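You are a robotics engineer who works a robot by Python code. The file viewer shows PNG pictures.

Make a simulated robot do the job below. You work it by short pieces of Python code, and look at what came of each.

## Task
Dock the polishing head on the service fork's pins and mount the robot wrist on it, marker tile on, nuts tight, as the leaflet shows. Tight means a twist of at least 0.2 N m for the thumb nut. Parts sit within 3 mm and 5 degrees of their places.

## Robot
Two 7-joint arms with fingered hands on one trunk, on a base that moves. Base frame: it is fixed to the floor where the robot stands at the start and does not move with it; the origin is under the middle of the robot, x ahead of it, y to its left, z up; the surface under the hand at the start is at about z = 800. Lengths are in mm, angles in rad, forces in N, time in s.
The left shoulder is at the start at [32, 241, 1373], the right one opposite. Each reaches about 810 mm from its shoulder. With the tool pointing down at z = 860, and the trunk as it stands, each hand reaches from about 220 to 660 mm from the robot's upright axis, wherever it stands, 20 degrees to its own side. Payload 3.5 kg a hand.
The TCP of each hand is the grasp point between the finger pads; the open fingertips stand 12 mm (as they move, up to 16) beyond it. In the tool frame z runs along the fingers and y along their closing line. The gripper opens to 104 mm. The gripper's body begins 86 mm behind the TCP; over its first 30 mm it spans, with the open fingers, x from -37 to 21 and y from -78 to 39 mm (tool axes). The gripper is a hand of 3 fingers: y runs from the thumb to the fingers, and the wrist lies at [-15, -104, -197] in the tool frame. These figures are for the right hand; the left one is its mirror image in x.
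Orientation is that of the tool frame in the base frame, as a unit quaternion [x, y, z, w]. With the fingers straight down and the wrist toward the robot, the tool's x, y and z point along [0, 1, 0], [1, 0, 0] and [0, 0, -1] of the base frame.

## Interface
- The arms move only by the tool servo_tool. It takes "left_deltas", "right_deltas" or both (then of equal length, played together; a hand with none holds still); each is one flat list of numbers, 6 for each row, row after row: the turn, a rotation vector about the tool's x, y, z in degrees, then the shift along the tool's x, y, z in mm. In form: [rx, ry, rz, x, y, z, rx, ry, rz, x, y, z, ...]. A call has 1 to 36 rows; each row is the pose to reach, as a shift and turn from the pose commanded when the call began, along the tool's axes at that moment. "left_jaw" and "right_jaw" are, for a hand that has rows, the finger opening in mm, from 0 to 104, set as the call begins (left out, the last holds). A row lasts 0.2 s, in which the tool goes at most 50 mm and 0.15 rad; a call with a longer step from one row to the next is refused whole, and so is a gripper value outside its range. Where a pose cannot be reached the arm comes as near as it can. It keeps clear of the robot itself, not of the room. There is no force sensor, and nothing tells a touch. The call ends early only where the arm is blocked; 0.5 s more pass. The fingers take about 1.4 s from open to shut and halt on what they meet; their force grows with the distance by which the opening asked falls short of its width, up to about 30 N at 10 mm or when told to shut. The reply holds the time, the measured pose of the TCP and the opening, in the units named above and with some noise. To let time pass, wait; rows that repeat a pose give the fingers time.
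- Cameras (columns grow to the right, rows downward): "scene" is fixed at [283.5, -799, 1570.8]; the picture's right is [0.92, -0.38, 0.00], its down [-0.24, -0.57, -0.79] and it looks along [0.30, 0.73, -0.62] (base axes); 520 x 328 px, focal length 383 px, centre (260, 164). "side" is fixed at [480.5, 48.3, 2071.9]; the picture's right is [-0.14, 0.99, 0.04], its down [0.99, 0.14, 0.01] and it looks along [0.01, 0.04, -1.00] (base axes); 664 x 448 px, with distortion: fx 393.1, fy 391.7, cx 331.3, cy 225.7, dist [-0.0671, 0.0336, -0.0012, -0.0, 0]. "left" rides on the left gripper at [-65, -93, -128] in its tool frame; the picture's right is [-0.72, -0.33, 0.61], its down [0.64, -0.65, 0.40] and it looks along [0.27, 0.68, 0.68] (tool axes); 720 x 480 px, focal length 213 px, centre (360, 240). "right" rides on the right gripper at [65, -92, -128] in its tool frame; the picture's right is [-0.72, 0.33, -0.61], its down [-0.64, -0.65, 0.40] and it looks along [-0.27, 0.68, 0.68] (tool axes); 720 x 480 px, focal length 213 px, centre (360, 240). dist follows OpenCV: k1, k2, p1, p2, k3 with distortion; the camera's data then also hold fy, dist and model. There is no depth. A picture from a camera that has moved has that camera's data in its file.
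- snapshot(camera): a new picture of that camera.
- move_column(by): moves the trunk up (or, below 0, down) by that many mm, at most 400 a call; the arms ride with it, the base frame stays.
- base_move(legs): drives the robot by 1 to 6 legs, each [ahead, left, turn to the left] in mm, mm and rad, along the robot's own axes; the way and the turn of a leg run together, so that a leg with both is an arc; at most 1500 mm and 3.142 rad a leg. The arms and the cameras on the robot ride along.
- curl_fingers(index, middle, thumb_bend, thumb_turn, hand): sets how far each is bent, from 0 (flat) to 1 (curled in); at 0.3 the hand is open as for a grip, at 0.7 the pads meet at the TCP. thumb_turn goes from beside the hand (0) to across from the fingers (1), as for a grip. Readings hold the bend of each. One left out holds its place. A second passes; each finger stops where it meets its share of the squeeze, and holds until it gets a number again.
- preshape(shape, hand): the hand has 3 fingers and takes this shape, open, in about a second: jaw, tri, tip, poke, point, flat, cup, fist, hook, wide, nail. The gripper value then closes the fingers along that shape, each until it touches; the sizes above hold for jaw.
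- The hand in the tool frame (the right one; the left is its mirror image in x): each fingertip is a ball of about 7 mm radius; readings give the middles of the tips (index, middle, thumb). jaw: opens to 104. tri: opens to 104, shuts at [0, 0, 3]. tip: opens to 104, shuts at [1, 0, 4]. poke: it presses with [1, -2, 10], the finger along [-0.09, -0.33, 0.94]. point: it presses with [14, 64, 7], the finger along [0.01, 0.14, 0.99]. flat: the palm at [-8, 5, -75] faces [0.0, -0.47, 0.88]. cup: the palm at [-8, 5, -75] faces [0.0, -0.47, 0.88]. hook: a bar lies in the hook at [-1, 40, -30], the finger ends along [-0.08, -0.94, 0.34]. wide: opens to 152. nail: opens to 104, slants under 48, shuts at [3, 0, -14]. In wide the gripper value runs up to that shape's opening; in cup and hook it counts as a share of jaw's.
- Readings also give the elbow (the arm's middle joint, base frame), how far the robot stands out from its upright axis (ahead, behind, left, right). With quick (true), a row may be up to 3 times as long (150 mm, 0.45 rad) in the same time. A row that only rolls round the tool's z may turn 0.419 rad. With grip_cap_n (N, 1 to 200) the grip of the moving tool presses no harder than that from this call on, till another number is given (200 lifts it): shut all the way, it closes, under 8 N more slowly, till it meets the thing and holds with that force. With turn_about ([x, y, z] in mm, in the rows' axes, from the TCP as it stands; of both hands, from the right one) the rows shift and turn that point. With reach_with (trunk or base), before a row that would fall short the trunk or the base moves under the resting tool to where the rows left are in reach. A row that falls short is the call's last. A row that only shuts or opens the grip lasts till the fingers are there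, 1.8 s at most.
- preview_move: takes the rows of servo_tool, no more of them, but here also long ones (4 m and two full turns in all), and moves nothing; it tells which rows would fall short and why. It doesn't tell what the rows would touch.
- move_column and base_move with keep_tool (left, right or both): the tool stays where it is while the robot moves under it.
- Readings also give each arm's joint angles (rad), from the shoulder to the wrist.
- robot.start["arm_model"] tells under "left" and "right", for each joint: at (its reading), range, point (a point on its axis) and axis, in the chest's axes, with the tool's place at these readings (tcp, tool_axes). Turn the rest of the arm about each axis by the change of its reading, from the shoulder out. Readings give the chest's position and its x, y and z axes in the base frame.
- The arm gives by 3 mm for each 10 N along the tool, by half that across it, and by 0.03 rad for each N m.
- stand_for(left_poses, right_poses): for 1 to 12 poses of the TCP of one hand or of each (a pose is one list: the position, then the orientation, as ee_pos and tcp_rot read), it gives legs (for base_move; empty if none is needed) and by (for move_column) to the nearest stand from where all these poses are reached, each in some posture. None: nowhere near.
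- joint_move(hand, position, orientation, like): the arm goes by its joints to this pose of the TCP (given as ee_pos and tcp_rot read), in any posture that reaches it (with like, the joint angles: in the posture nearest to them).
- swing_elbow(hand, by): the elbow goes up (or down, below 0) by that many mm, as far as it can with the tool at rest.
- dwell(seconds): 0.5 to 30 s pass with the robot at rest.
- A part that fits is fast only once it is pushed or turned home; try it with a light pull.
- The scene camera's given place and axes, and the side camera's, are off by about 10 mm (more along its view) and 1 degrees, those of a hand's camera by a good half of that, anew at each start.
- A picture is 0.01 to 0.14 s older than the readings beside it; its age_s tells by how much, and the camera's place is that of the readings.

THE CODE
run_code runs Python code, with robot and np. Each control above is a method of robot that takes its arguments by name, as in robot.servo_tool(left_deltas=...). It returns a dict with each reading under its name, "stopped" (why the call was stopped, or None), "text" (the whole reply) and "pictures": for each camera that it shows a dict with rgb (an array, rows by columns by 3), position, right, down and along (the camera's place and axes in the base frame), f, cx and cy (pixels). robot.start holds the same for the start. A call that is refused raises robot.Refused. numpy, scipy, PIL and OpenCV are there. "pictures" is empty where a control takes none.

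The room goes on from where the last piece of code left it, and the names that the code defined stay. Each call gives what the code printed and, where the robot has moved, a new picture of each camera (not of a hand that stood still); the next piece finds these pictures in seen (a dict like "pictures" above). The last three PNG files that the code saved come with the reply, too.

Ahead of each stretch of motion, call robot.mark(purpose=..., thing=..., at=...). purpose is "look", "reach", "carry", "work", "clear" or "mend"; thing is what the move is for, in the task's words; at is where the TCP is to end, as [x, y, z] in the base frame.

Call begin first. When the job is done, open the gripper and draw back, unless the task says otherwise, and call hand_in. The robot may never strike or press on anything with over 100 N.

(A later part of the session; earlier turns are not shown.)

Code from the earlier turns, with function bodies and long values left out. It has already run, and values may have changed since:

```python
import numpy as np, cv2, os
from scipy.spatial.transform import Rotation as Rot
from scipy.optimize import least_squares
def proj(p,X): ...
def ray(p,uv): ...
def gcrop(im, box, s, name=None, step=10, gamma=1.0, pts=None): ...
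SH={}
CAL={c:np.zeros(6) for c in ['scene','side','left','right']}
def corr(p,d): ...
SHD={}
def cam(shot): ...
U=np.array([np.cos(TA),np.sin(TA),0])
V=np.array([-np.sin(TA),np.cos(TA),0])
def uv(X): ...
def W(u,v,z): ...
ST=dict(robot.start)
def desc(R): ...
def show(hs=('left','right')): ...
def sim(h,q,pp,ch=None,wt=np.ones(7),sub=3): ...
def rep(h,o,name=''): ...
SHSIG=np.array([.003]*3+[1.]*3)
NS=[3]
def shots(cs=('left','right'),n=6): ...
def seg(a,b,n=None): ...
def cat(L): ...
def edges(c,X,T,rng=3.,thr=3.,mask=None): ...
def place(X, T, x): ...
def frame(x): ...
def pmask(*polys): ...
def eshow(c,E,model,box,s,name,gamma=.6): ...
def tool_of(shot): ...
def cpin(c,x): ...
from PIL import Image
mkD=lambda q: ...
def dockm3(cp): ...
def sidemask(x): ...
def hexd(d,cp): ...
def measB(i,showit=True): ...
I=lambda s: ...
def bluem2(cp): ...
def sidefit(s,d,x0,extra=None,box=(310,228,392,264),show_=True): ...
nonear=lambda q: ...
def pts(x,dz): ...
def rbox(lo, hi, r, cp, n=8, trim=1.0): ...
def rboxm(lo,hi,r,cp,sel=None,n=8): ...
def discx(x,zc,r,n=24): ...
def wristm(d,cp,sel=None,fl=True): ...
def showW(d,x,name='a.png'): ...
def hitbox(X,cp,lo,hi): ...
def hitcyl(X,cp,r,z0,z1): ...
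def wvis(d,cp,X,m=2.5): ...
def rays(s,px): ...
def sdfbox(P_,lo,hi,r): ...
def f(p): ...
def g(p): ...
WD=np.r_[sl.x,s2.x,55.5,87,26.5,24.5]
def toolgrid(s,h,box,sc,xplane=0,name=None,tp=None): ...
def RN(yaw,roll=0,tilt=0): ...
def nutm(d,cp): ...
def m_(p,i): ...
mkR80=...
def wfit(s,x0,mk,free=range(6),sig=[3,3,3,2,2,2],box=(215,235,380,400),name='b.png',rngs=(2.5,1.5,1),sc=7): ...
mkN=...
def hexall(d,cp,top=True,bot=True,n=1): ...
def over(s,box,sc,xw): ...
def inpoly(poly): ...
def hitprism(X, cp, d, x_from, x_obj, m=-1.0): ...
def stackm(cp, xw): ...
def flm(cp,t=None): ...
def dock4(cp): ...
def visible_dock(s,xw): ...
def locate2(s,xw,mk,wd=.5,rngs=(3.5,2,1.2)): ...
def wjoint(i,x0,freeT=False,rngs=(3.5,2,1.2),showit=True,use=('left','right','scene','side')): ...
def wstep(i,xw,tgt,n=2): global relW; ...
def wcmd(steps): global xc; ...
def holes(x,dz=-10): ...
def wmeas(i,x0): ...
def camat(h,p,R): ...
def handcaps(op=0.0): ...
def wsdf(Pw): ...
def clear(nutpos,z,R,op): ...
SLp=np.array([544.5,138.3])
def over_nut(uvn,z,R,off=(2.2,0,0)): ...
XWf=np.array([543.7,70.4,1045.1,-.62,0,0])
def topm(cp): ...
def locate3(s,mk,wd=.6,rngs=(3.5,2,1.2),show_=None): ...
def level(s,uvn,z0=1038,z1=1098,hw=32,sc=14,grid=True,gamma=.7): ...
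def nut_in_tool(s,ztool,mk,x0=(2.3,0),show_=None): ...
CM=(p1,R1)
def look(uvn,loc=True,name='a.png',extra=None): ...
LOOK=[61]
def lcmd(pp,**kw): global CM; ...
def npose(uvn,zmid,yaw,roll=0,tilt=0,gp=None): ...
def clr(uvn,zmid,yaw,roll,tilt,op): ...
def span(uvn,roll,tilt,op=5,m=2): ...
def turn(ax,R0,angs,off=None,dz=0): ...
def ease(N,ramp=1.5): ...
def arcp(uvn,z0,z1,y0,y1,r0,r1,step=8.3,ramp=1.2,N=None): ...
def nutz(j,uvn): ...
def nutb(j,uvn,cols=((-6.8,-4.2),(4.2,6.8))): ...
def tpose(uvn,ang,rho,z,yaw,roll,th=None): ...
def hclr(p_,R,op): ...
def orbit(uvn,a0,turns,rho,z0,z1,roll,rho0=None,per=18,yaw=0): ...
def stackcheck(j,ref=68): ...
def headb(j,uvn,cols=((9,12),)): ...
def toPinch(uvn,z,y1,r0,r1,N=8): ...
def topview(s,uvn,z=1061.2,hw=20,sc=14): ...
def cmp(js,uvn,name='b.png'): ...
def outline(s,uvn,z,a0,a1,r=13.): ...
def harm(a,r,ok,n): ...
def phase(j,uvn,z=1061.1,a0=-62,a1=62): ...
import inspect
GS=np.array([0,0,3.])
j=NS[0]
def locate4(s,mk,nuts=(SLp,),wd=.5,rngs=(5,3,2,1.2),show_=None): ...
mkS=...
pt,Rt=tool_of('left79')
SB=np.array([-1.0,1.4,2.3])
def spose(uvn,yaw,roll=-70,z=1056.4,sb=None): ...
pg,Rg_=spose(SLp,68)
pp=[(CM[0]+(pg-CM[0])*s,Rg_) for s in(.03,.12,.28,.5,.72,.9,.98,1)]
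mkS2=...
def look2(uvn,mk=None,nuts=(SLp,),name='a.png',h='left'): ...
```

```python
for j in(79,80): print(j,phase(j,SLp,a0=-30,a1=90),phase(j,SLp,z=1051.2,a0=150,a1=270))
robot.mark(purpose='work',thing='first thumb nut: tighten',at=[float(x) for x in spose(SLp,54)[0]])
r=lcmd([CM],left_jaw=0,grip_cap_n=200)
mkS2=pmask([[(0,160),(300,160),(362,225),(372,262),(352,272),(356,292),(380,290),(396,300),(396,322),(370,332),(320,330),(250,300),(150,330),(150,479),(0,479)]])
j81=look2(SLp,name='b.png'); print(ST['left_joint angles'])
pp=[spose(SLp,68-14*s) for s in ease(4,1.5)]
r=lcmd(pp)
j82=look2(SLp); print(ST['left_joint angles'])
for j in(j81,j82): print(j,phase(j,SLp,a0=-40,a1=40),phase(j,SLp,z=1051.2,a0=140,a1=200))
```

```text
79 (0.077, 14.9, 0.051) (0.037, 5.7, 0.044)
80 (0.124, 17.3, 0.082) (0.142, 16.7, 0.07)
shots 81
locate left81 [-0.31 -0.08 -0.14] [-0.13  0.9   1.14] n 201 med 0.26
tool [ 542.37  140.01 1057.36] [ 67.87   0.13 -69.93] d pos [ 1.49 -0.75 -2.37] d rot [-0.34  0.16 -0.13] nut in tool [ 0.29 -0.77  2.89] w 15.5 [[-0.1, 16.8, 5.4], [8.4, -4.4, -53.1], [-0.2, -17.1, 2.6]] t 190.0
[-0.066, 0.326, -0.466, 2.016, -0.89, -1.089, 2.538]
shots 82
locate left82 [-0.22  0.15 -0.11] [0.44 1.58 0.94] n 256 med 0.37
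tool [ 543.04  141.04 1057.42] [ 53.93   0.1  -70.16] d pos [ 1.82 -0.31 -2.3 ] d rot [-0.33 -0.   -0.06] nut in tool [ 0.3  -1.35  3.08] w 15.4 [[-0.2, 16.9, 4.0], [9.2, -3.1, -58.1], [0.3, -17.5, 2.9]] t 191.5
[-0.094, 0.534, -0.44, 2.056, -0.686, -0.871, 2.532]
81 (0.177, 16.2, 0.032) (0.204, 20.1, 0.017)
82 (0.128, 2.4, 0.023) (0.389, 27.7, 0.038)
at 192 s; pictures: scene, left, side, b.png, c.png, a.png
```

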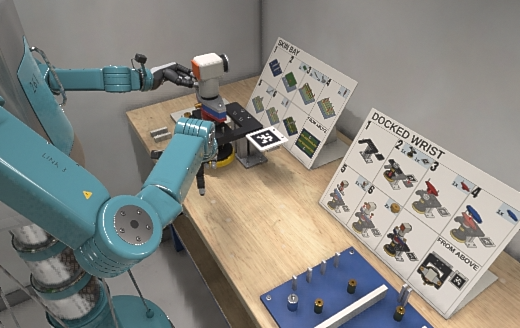

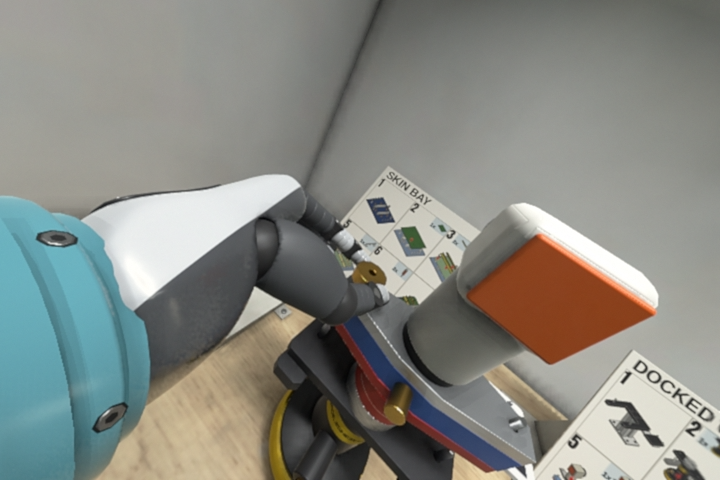

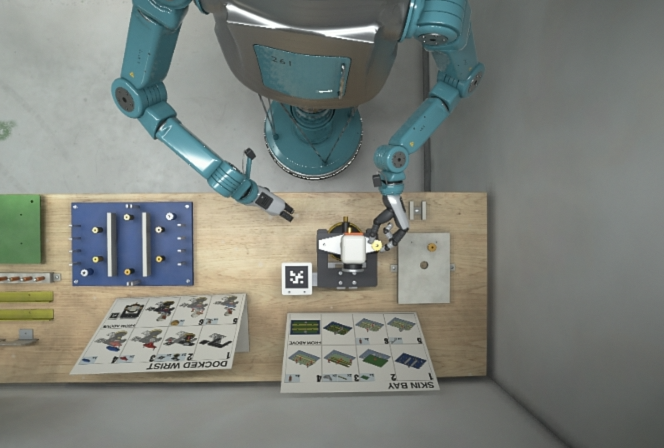

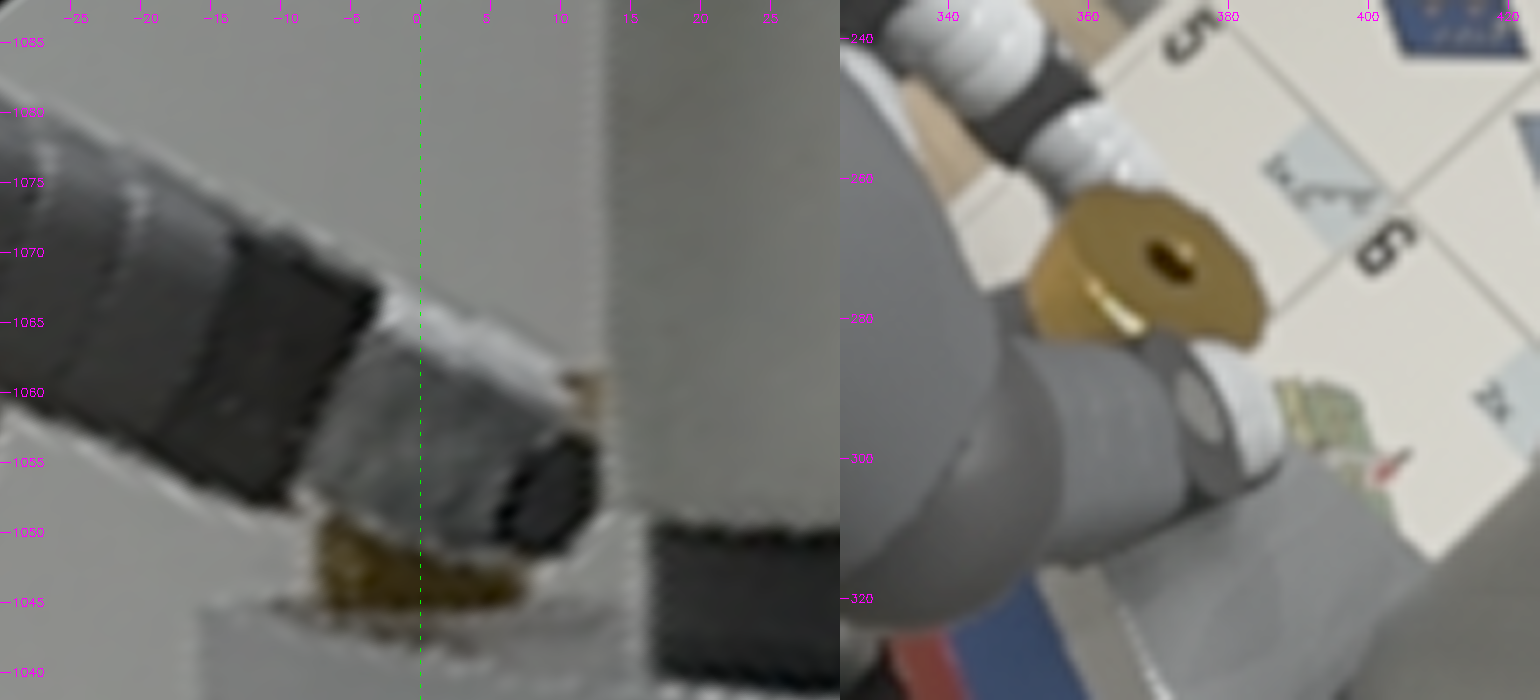

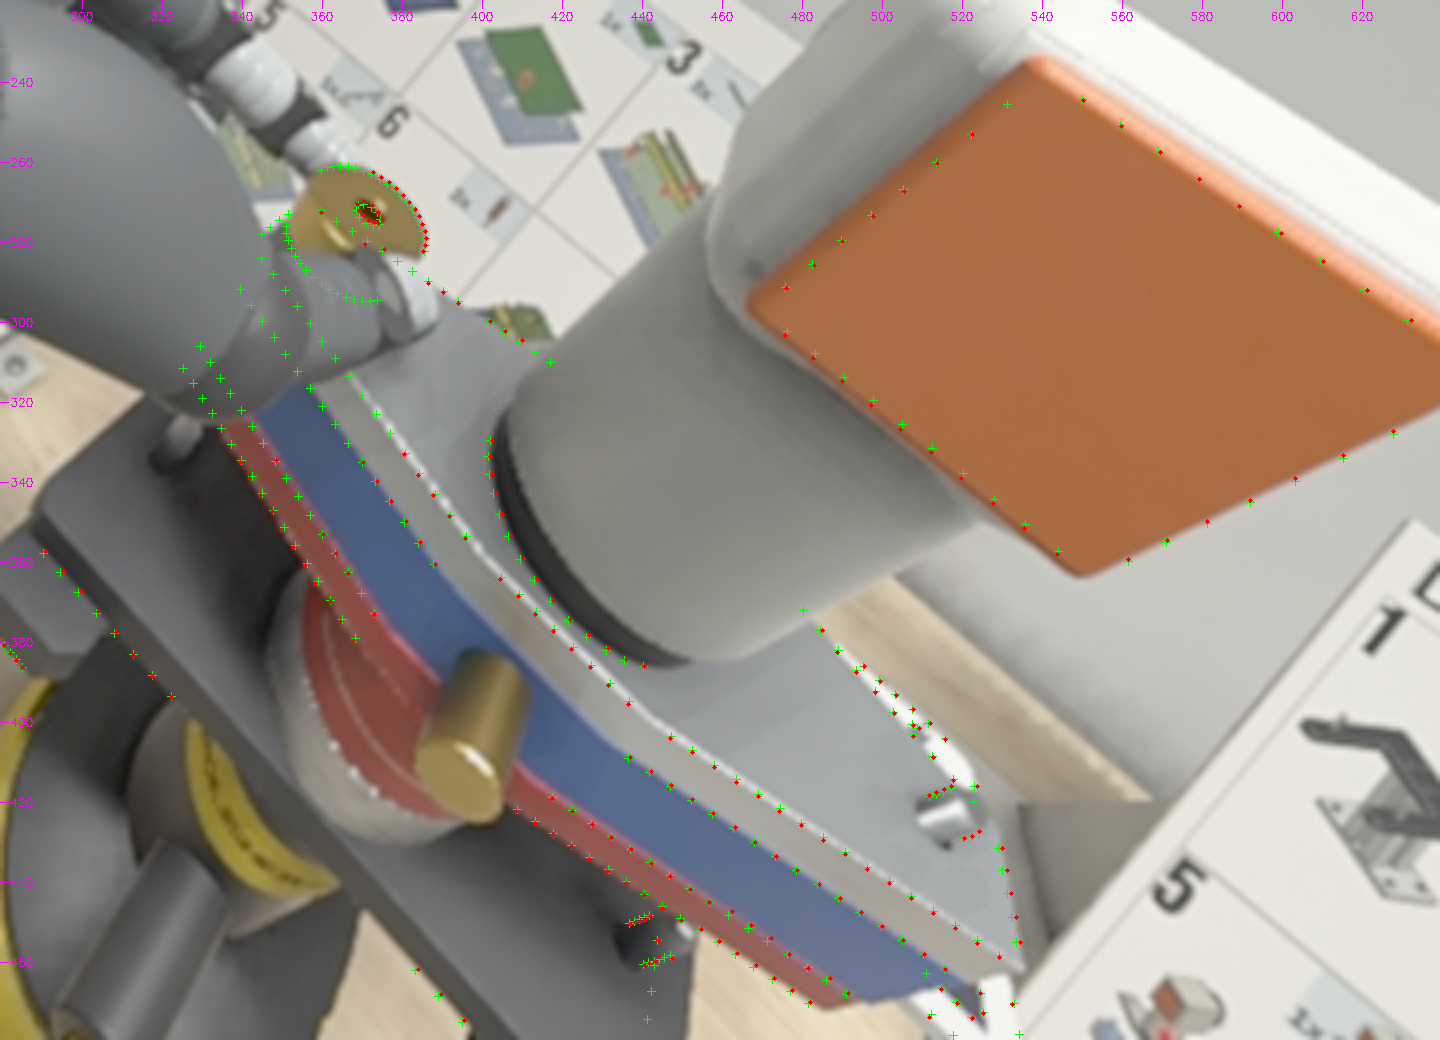

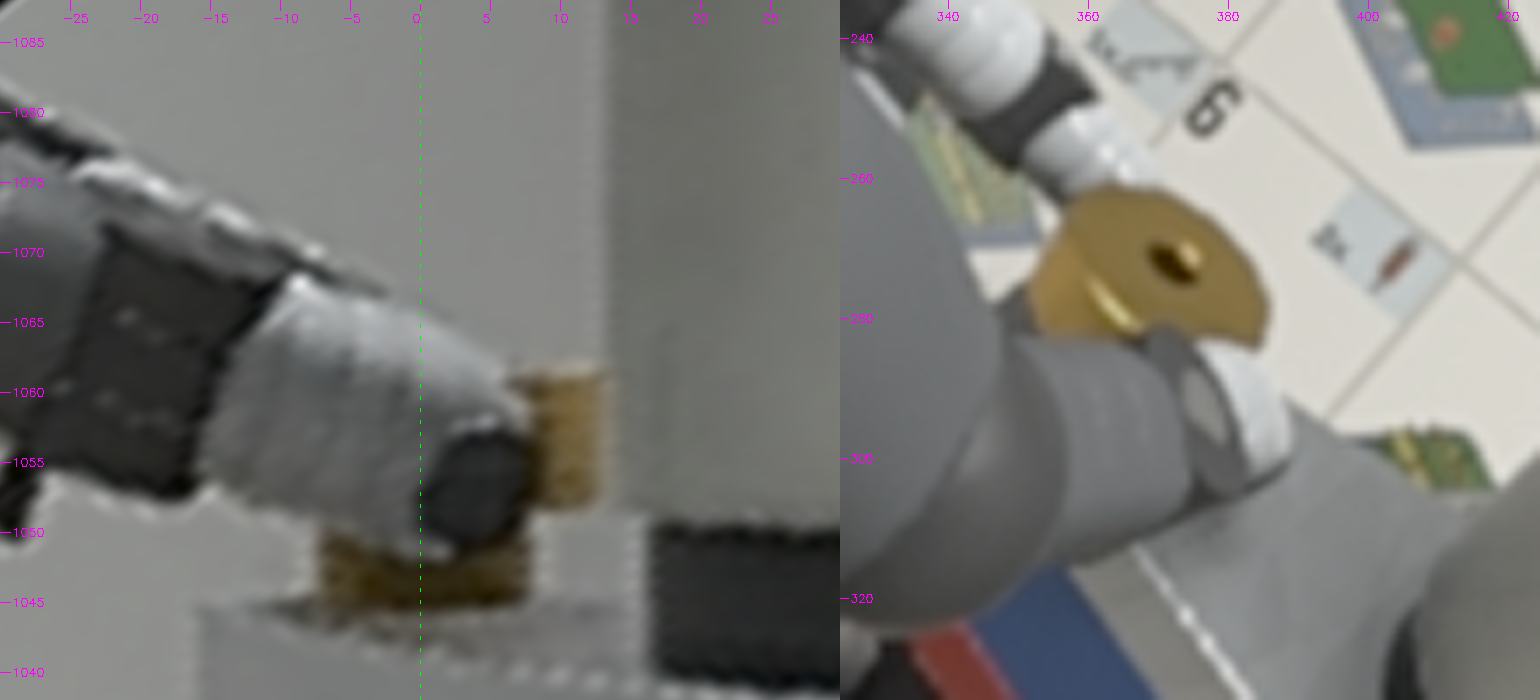

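```python
SB=np.array([-1.4,1.0,2.3])
pp=[spose(SLp,54-46*s) for s in ease(8,1.5)]
o=sim('left',ST['left_joint angles'],pp); rep('left',o); print([hclr(*p,0) for p in pp])
el=max(uv(b[3])[1] for a,b in o)
if el<472:
    robot.mark(purpose='work',thing='first thumb nut: tighten',at=[float(x) for x in pp[-1][0]])
    r=lcmd(pp); show(['left'])
    j83=look2(SLp)
    print(phase(j83,SLp,a0=-90,a1=0),phase(j83,SLp,a0=-60,a1=60))
```

```text
elbow vmax 448 zmin 1113 end elbow [ 189.  448. 1216.] wrist vmax 316 q [ 0.23  1.05 -0.69  1.72 -0.3   0.13  2.58] margin [1.05 0.98 1.88 0.45 2.21 1.17 0.42]
[22.1, 23.7, 25.6, 27.5, 29.6, 31.7, 33.6, 34.3]
left uvz [ 545.84  141.01 1057.8 ] yaw,tilt,roll [  8.56  -0.03 -70.12] w 15.5 elbow [ 189.21  446.71 1214.5 ] q [0.225, 1.042, -0.686, 1.714, -0.276, 0.129, 2.552]
t 193.6 base [45.5, -23.5, -0.001] chest [51.3, -23.3, 1374.7] [0.9995, 0.0013, -0.0324]
shots 83
locate left83 [ 0.1   0.25 -0.1 ] [-1.87  0.71  0.03] n 228 med 0.25
tool [ 545.6   141.89 1057.24] [  8.35  -0.06 -70.32] d pos [ 2.89 -0.2  -2.48] d rot [-0.26 -0.25  0.35] nut in tool [-0.07 -1.61  3.58] w 15.5 [[-0.2, 16.9, 4.0], [9.2, -3.1, -58.1], [-1.1, -18.1, 3.4]] t 193.6
(0.285, 26.3, 0.127) (0.263, 27.0, 0.129)
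at 194 s; pictures: scene, left, side, c.png, a.png
```

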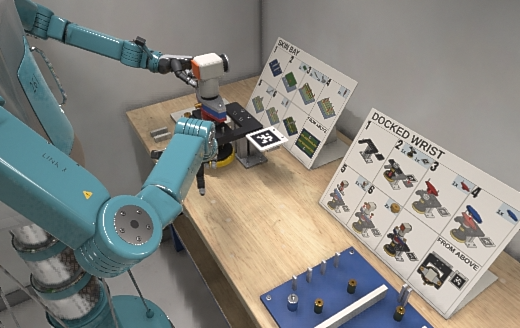

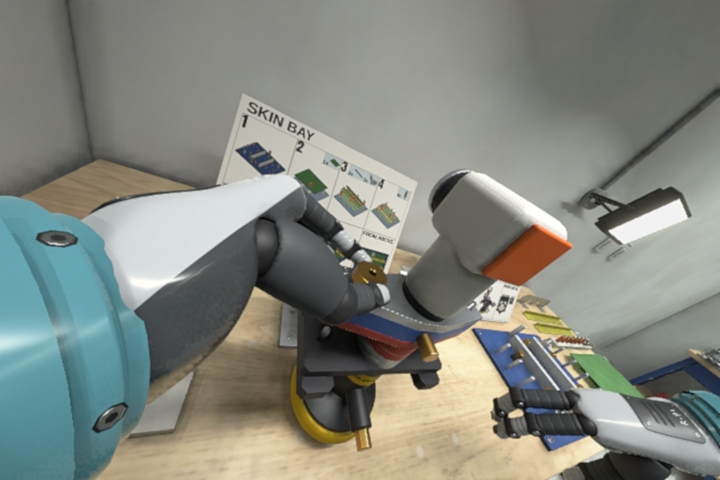

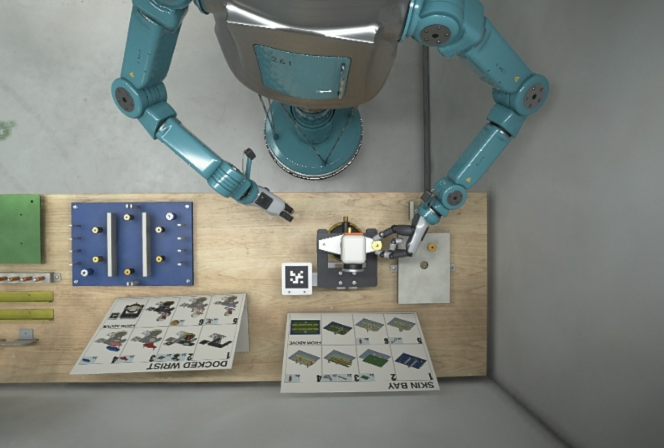

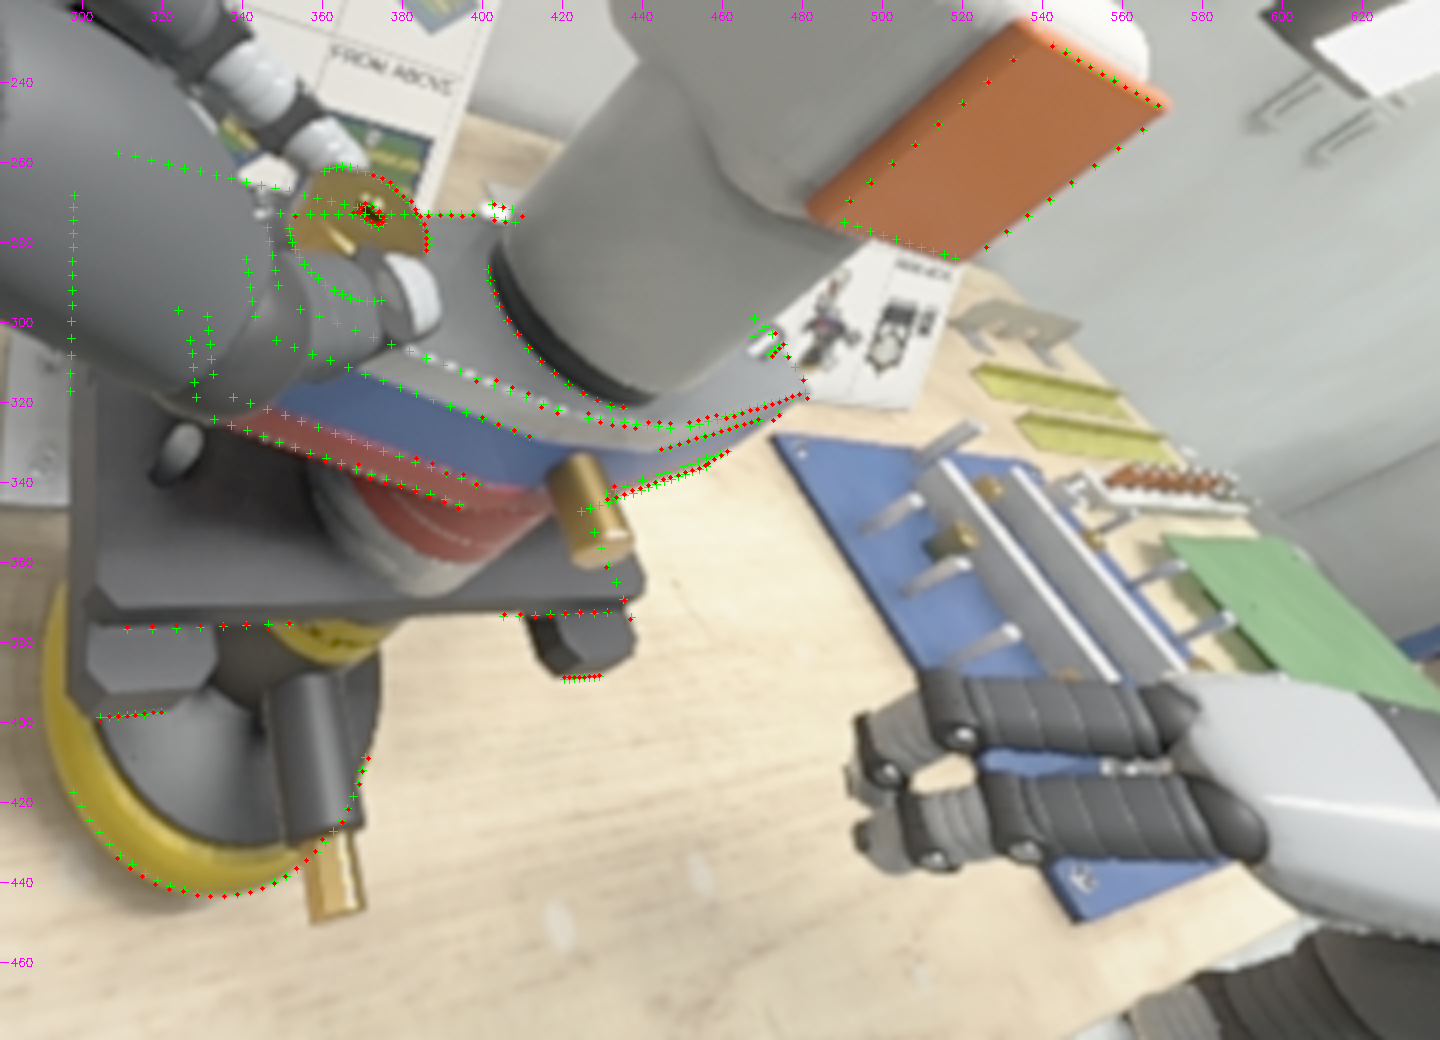

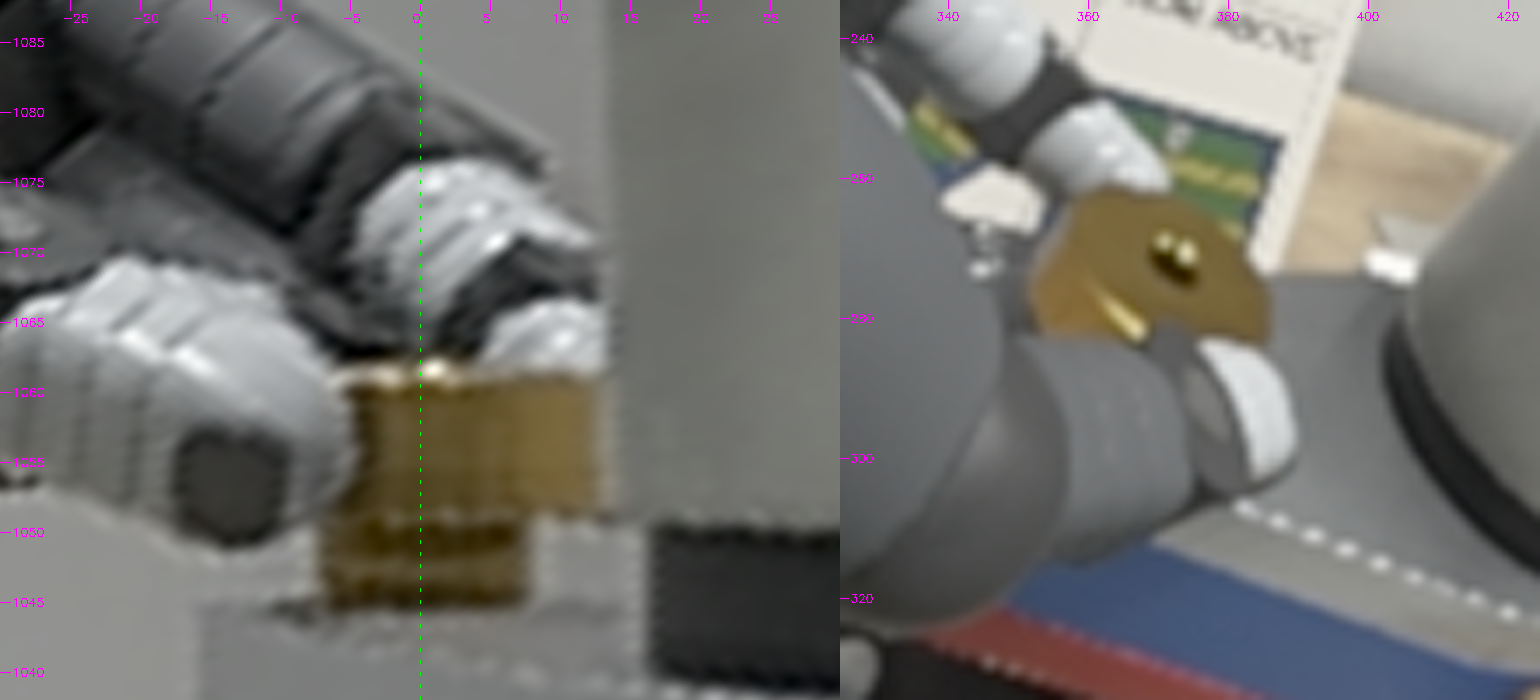

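```python
ims=[gcrop(I('left%d'%j),(348,256,392,292),20,None,100,.8) for j in(80,81,82,83)]
Image.fromarray(np.vstack([np.hstack(ims[:2]),np.hstack(ims[2:])])).save('a.png')
```

```text
at 194 s; pictures: a.png
```

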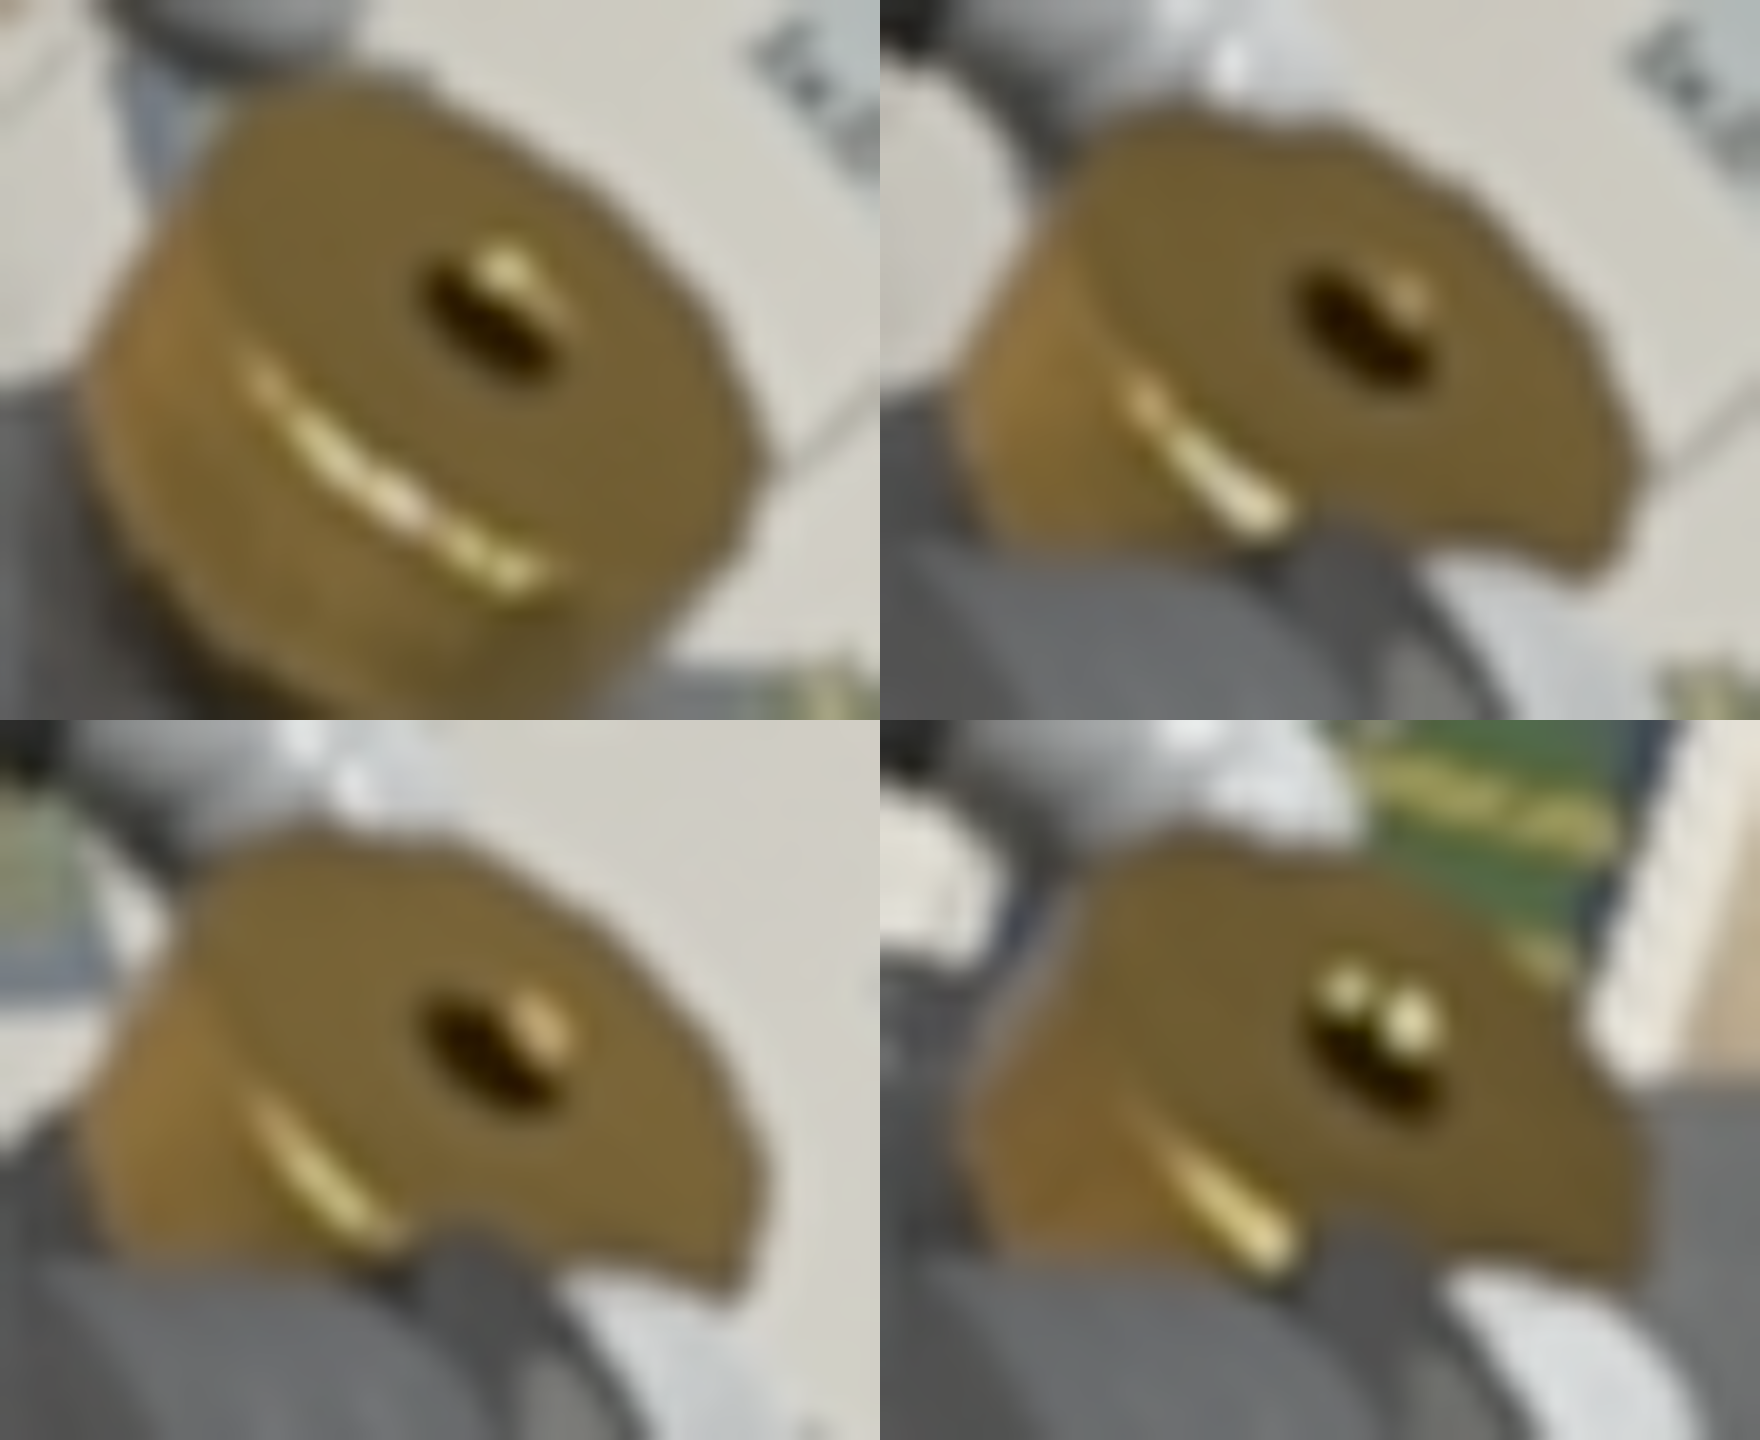

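```python
def relpose(ja,jb,h='left',mk=None):
    # small motion of a hand camera between two pictures, from dense patches with rough depths
    ca=cam(h+'%d'%ja); A_=cv2.cvtColor(I(h+'%d'%ja).astype(np.uint8),cv2.COLOR_RGB2GRAY); B_=cv2.cvtColor(I(h+'%d'%jb).astype(np.uint8),cv2.COLOR_RGB2GRAY)
    m=np.full(A_.shape,255,np.uint8); poly_=np.array([(0,160),(310,160),(375,225),(402,300),(400,330),(320,340),(250,310),(160,340),(160,479),(0,479)])
    if h=='right': poly_[:,0]=719-poly_[:,0]
    cv2.fillPoly(m,[np.int32(poly_)],0)
    f0=cv2.goodFeaturesToTrack(A_,500,.01,6,mask=m); f1,st,_=cv2.calcOpticalFlowPyrLK(A_,B_,f0,None,winSize=(13,13),maxLevel=2)
    a=f0[st[:,0]>0,0].astype(float); b=f1[st[:,0]>0,0].astype(float)
    X=[]
    for q in a:
        d=ray(ca,q); d=d/np.linalg.norm(d); o=ca['position']; t=900.
        if d[2]<-.05: t=min(t,(803-o[2])/d[2])
        du=d@U; 
        if du>.05: t=min(t,max(250,(780-uv(o)[0])/du))
        # the stack
        ts=np.arange(40,t,3.); Pq=o+ts[:,None]*d; o1,A1=frame(XWf); Y=(Pq-o1)@A1
        hit=(wsdf(Pq)<1)&(Y[:,2]>0)|((np.abs(Y[:,0])<28)&(np.abs(Y[:,1])<83)&(Y[:,2]<1)&(Y[:,2]>-80))|((np.abs(Y[:,0]+5)<62)&(np.abs(Y[:,1])<88)&(Y[:,2]<-78)&(Y[:,2]>-110))|((np.hypot(Y[:,0],Y[:,1])<65)&(Y[:,2]<-100)&(Y[:,2]>-200))
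        if hit.any(): t=ts[hit.argmax()]
        X.append(o+t*d)
    X=np.array(X); pt=tool_of(h+'%d'%ja)[0]
    def res(x):
        Rr_=Rot.from_rotvec(x[:3]).as_matrix(); Xc=(X-pt-x[3:])@Rr_+pt
        return (proj(ca,Xc)-proj(ca,X)-(b-a)).ravel()
    sl=least_squares(res,np.zeros(6),loss='soft_l1',f_scale=.15,x_scale=[.002]*3+[1]*3)
    print('rel',ja,'->',jb,'rot deg',np.degrees(sl.x[:3]).round(3),'shift uvz',np.array([sl.x[3:]@U,sl.x[3:]@V,sl.x[5]]).round(2),'n',len(a),'med',np.median(np.abs(sl.fun)).round(3)); return sl.x
relpose(80,81)
r=lcmd([CM],left_jaw=38)
j84=look2(SLp); relpose(j83,j84); print(ST['left_joint angles'])
print(phase(j84,SLp,a0=-30,a1=90),phase(j84,SLp,z=1051.2,a0=100,a1=220),phase(j84,SLp,a0=-100,a1=20))
```

```text
rel 80 -> 81 rot deg [0.01 0.01 0.01] shift uvz [ 0.68  0.3  -0.14] n 172 med 0.137
shots 84
locate left84 [ 0.16  0.27 -0.13] [-2.39  1.11  0.58] n 228 med 0.25
tool [ 544.01  140.6  1057.32] [  7.99  -0.05 -70.32] d pos [ 1.3 -1.5 -2.4] d rot [-0.27 -0.23 -0.01] nut in tool [0.36 0.16 2.62] w 40.1 [[0.0, 25.2, 4.2], [8.5, -4.2, -48.0], [0.6, -27.1, 3.3]] t 195.1
rel 83 -> 84 rot deg [ 0.02  0.06 -0.42] shift uvz [-1.33 -1.26  0.22] n 466 med 0.105
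[0.229, 1.044, -0.691, 1.714, -0.278, 0.134, 2.553]
(0.277, 8.4, 0.286) (0.144, 23.0, 0.066) (0.169, 0.6, 0.073)
at 195 s; pictures: scene, left, side, c.png, a.png
```

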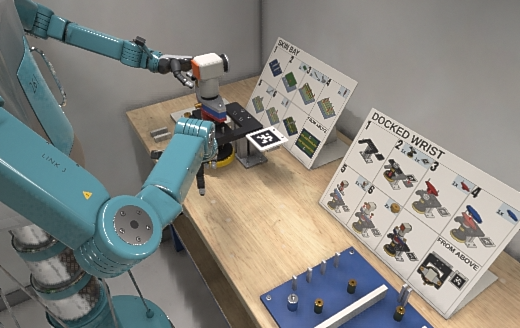

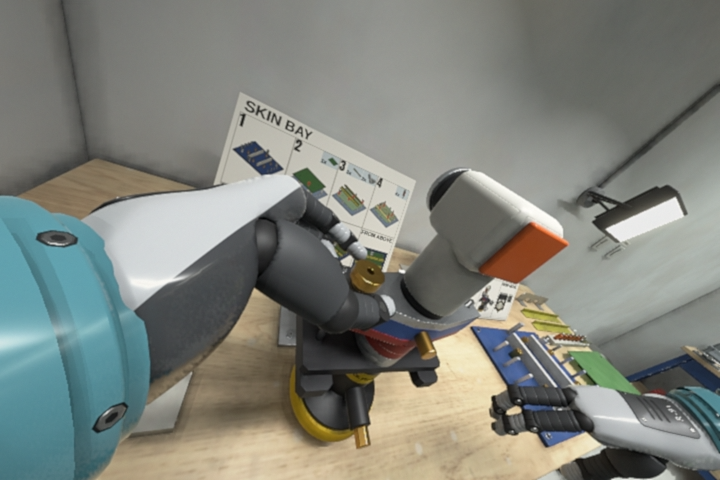

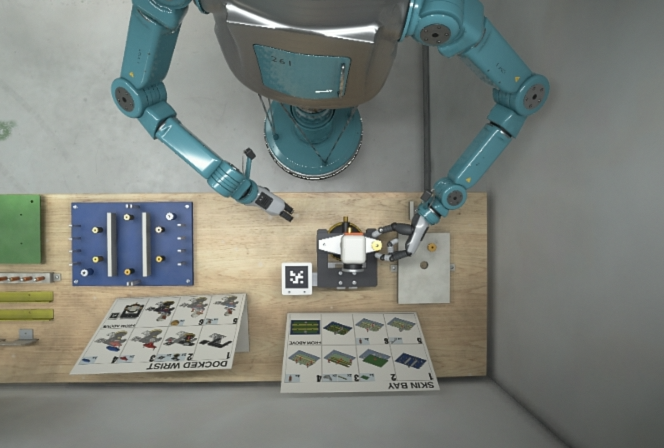

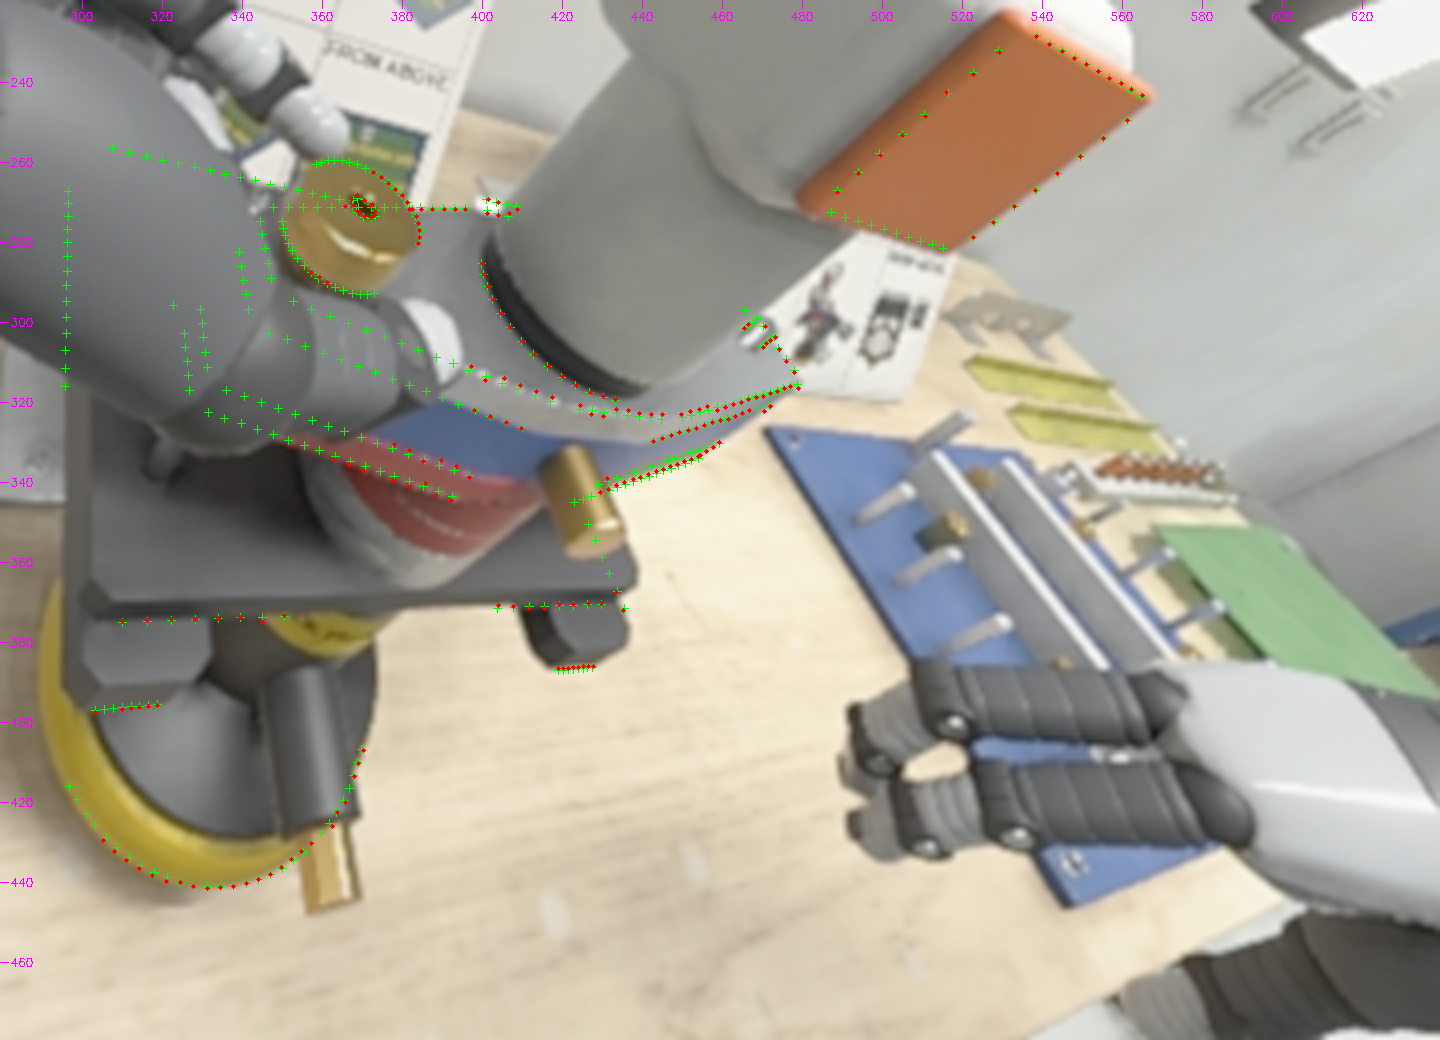

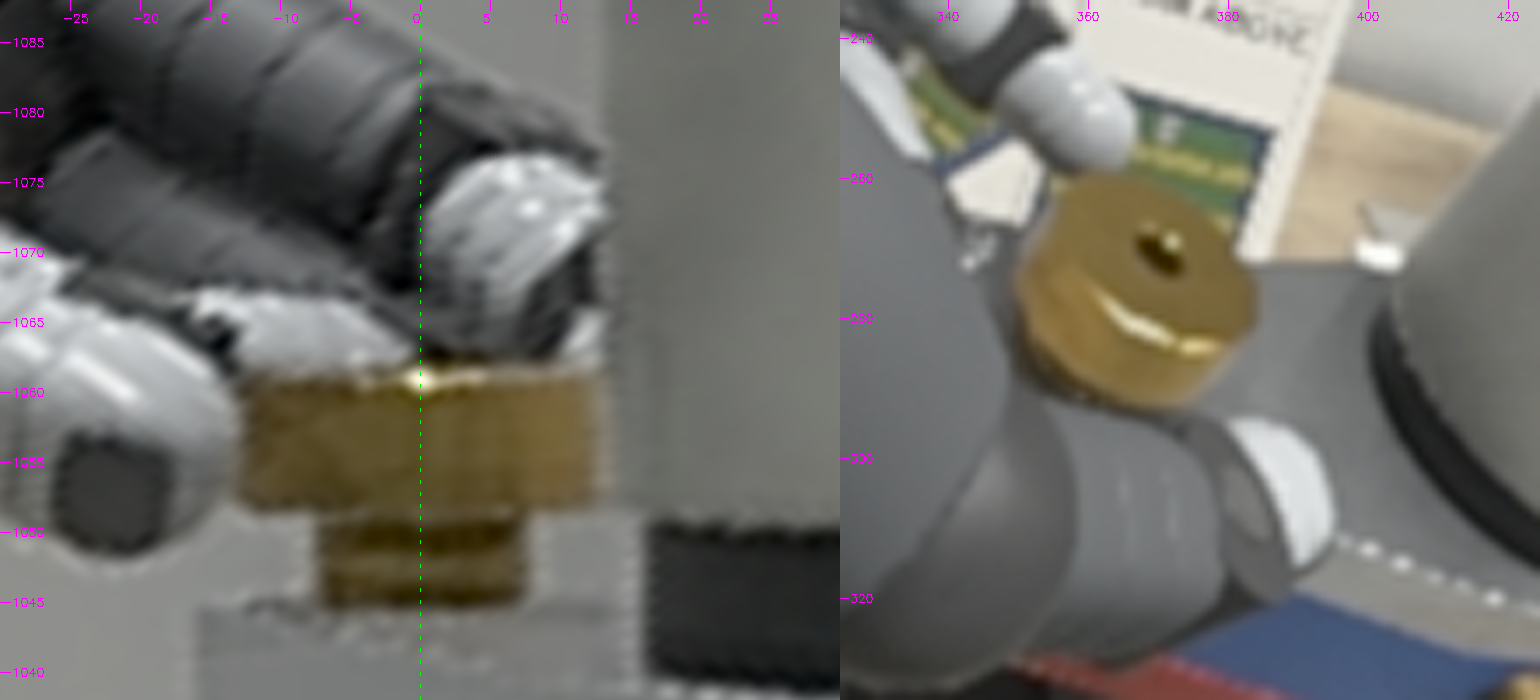

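```python
robot.mark(purpose='work',thing='first thumb nut: second bite',at=[float(x) for x in spose(SLp,44)[0]])
SB=np.array([-1.0,1.2,2.3])
pp=[spose(SLp,8+58*s) for s in ease(9,1.5)]
r=lcmd(pp)
j85=look2(SLp); print(phase(j85,SLp,a0=-30,a1=90),phase(j85,SLp,z=1051.2,a0=150,a1=270))
r=lcmd([CM],left_jaw=0,grip_cap_n=200)
pp=[spose(SLp,66-22*s) for s in ease(5,1.5)]
r=lcmd(pp)
j86=look2(SLp); print(phase(j86,SLp,a0=-50,a1=30),phase(j86,SLp,a0=-40,a1=40))
ims=[gcrop(I('left%d'%j),(348,256,392,292),20,None,100,.8) for j in(j85,j86)]
Image.fromarray(np.hstack(ims)).save('c.png')
```

```text
shots 85
locate left85 [ 0.07 -0.22 -0.18] [-0.33 -0.04  1.04] n 211 med 0.27
tool [ 541.52  138.92 1058.32] [ 66.52   0.06 -69.93] d pos [ 0.6  -1.73 -1.41] d rot [-0.15  0.11  0.52] nut in tool [1.06 0.63 3.56] w 40.0 [[0.0, 25.2, 4.2], [9.0, -4.4, -47.2], [0.6, -27.1, 3.3]] t 197.3
(0.142, 26.9, 0.118) (0.162, 27.2, 0.129)
shots 86
locate left86 [ 0.04  0.23 -0.16] [-2.34  0.65  1.14] n 248 med 0.34
tool [ 542.98  141.01 1057.59] [ 44.15  -0.02 -70.26] d pos [ 1.44 -0.52 -2.14] d rot [-0.1  -0.25  0.15] nut in tool [ 0.38 -0.8   3.33] w 18.7 [[0.0, 16.8, 4.4], [7.9, -2.9, -58.1], [-1.6, -17.0, 2.6]] t 200.5
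(0.084, 11.7, 0.045) (0.073, 18.4, 0.077)
at 201 s; pictures: scene, left, side, a.png, c.png
```

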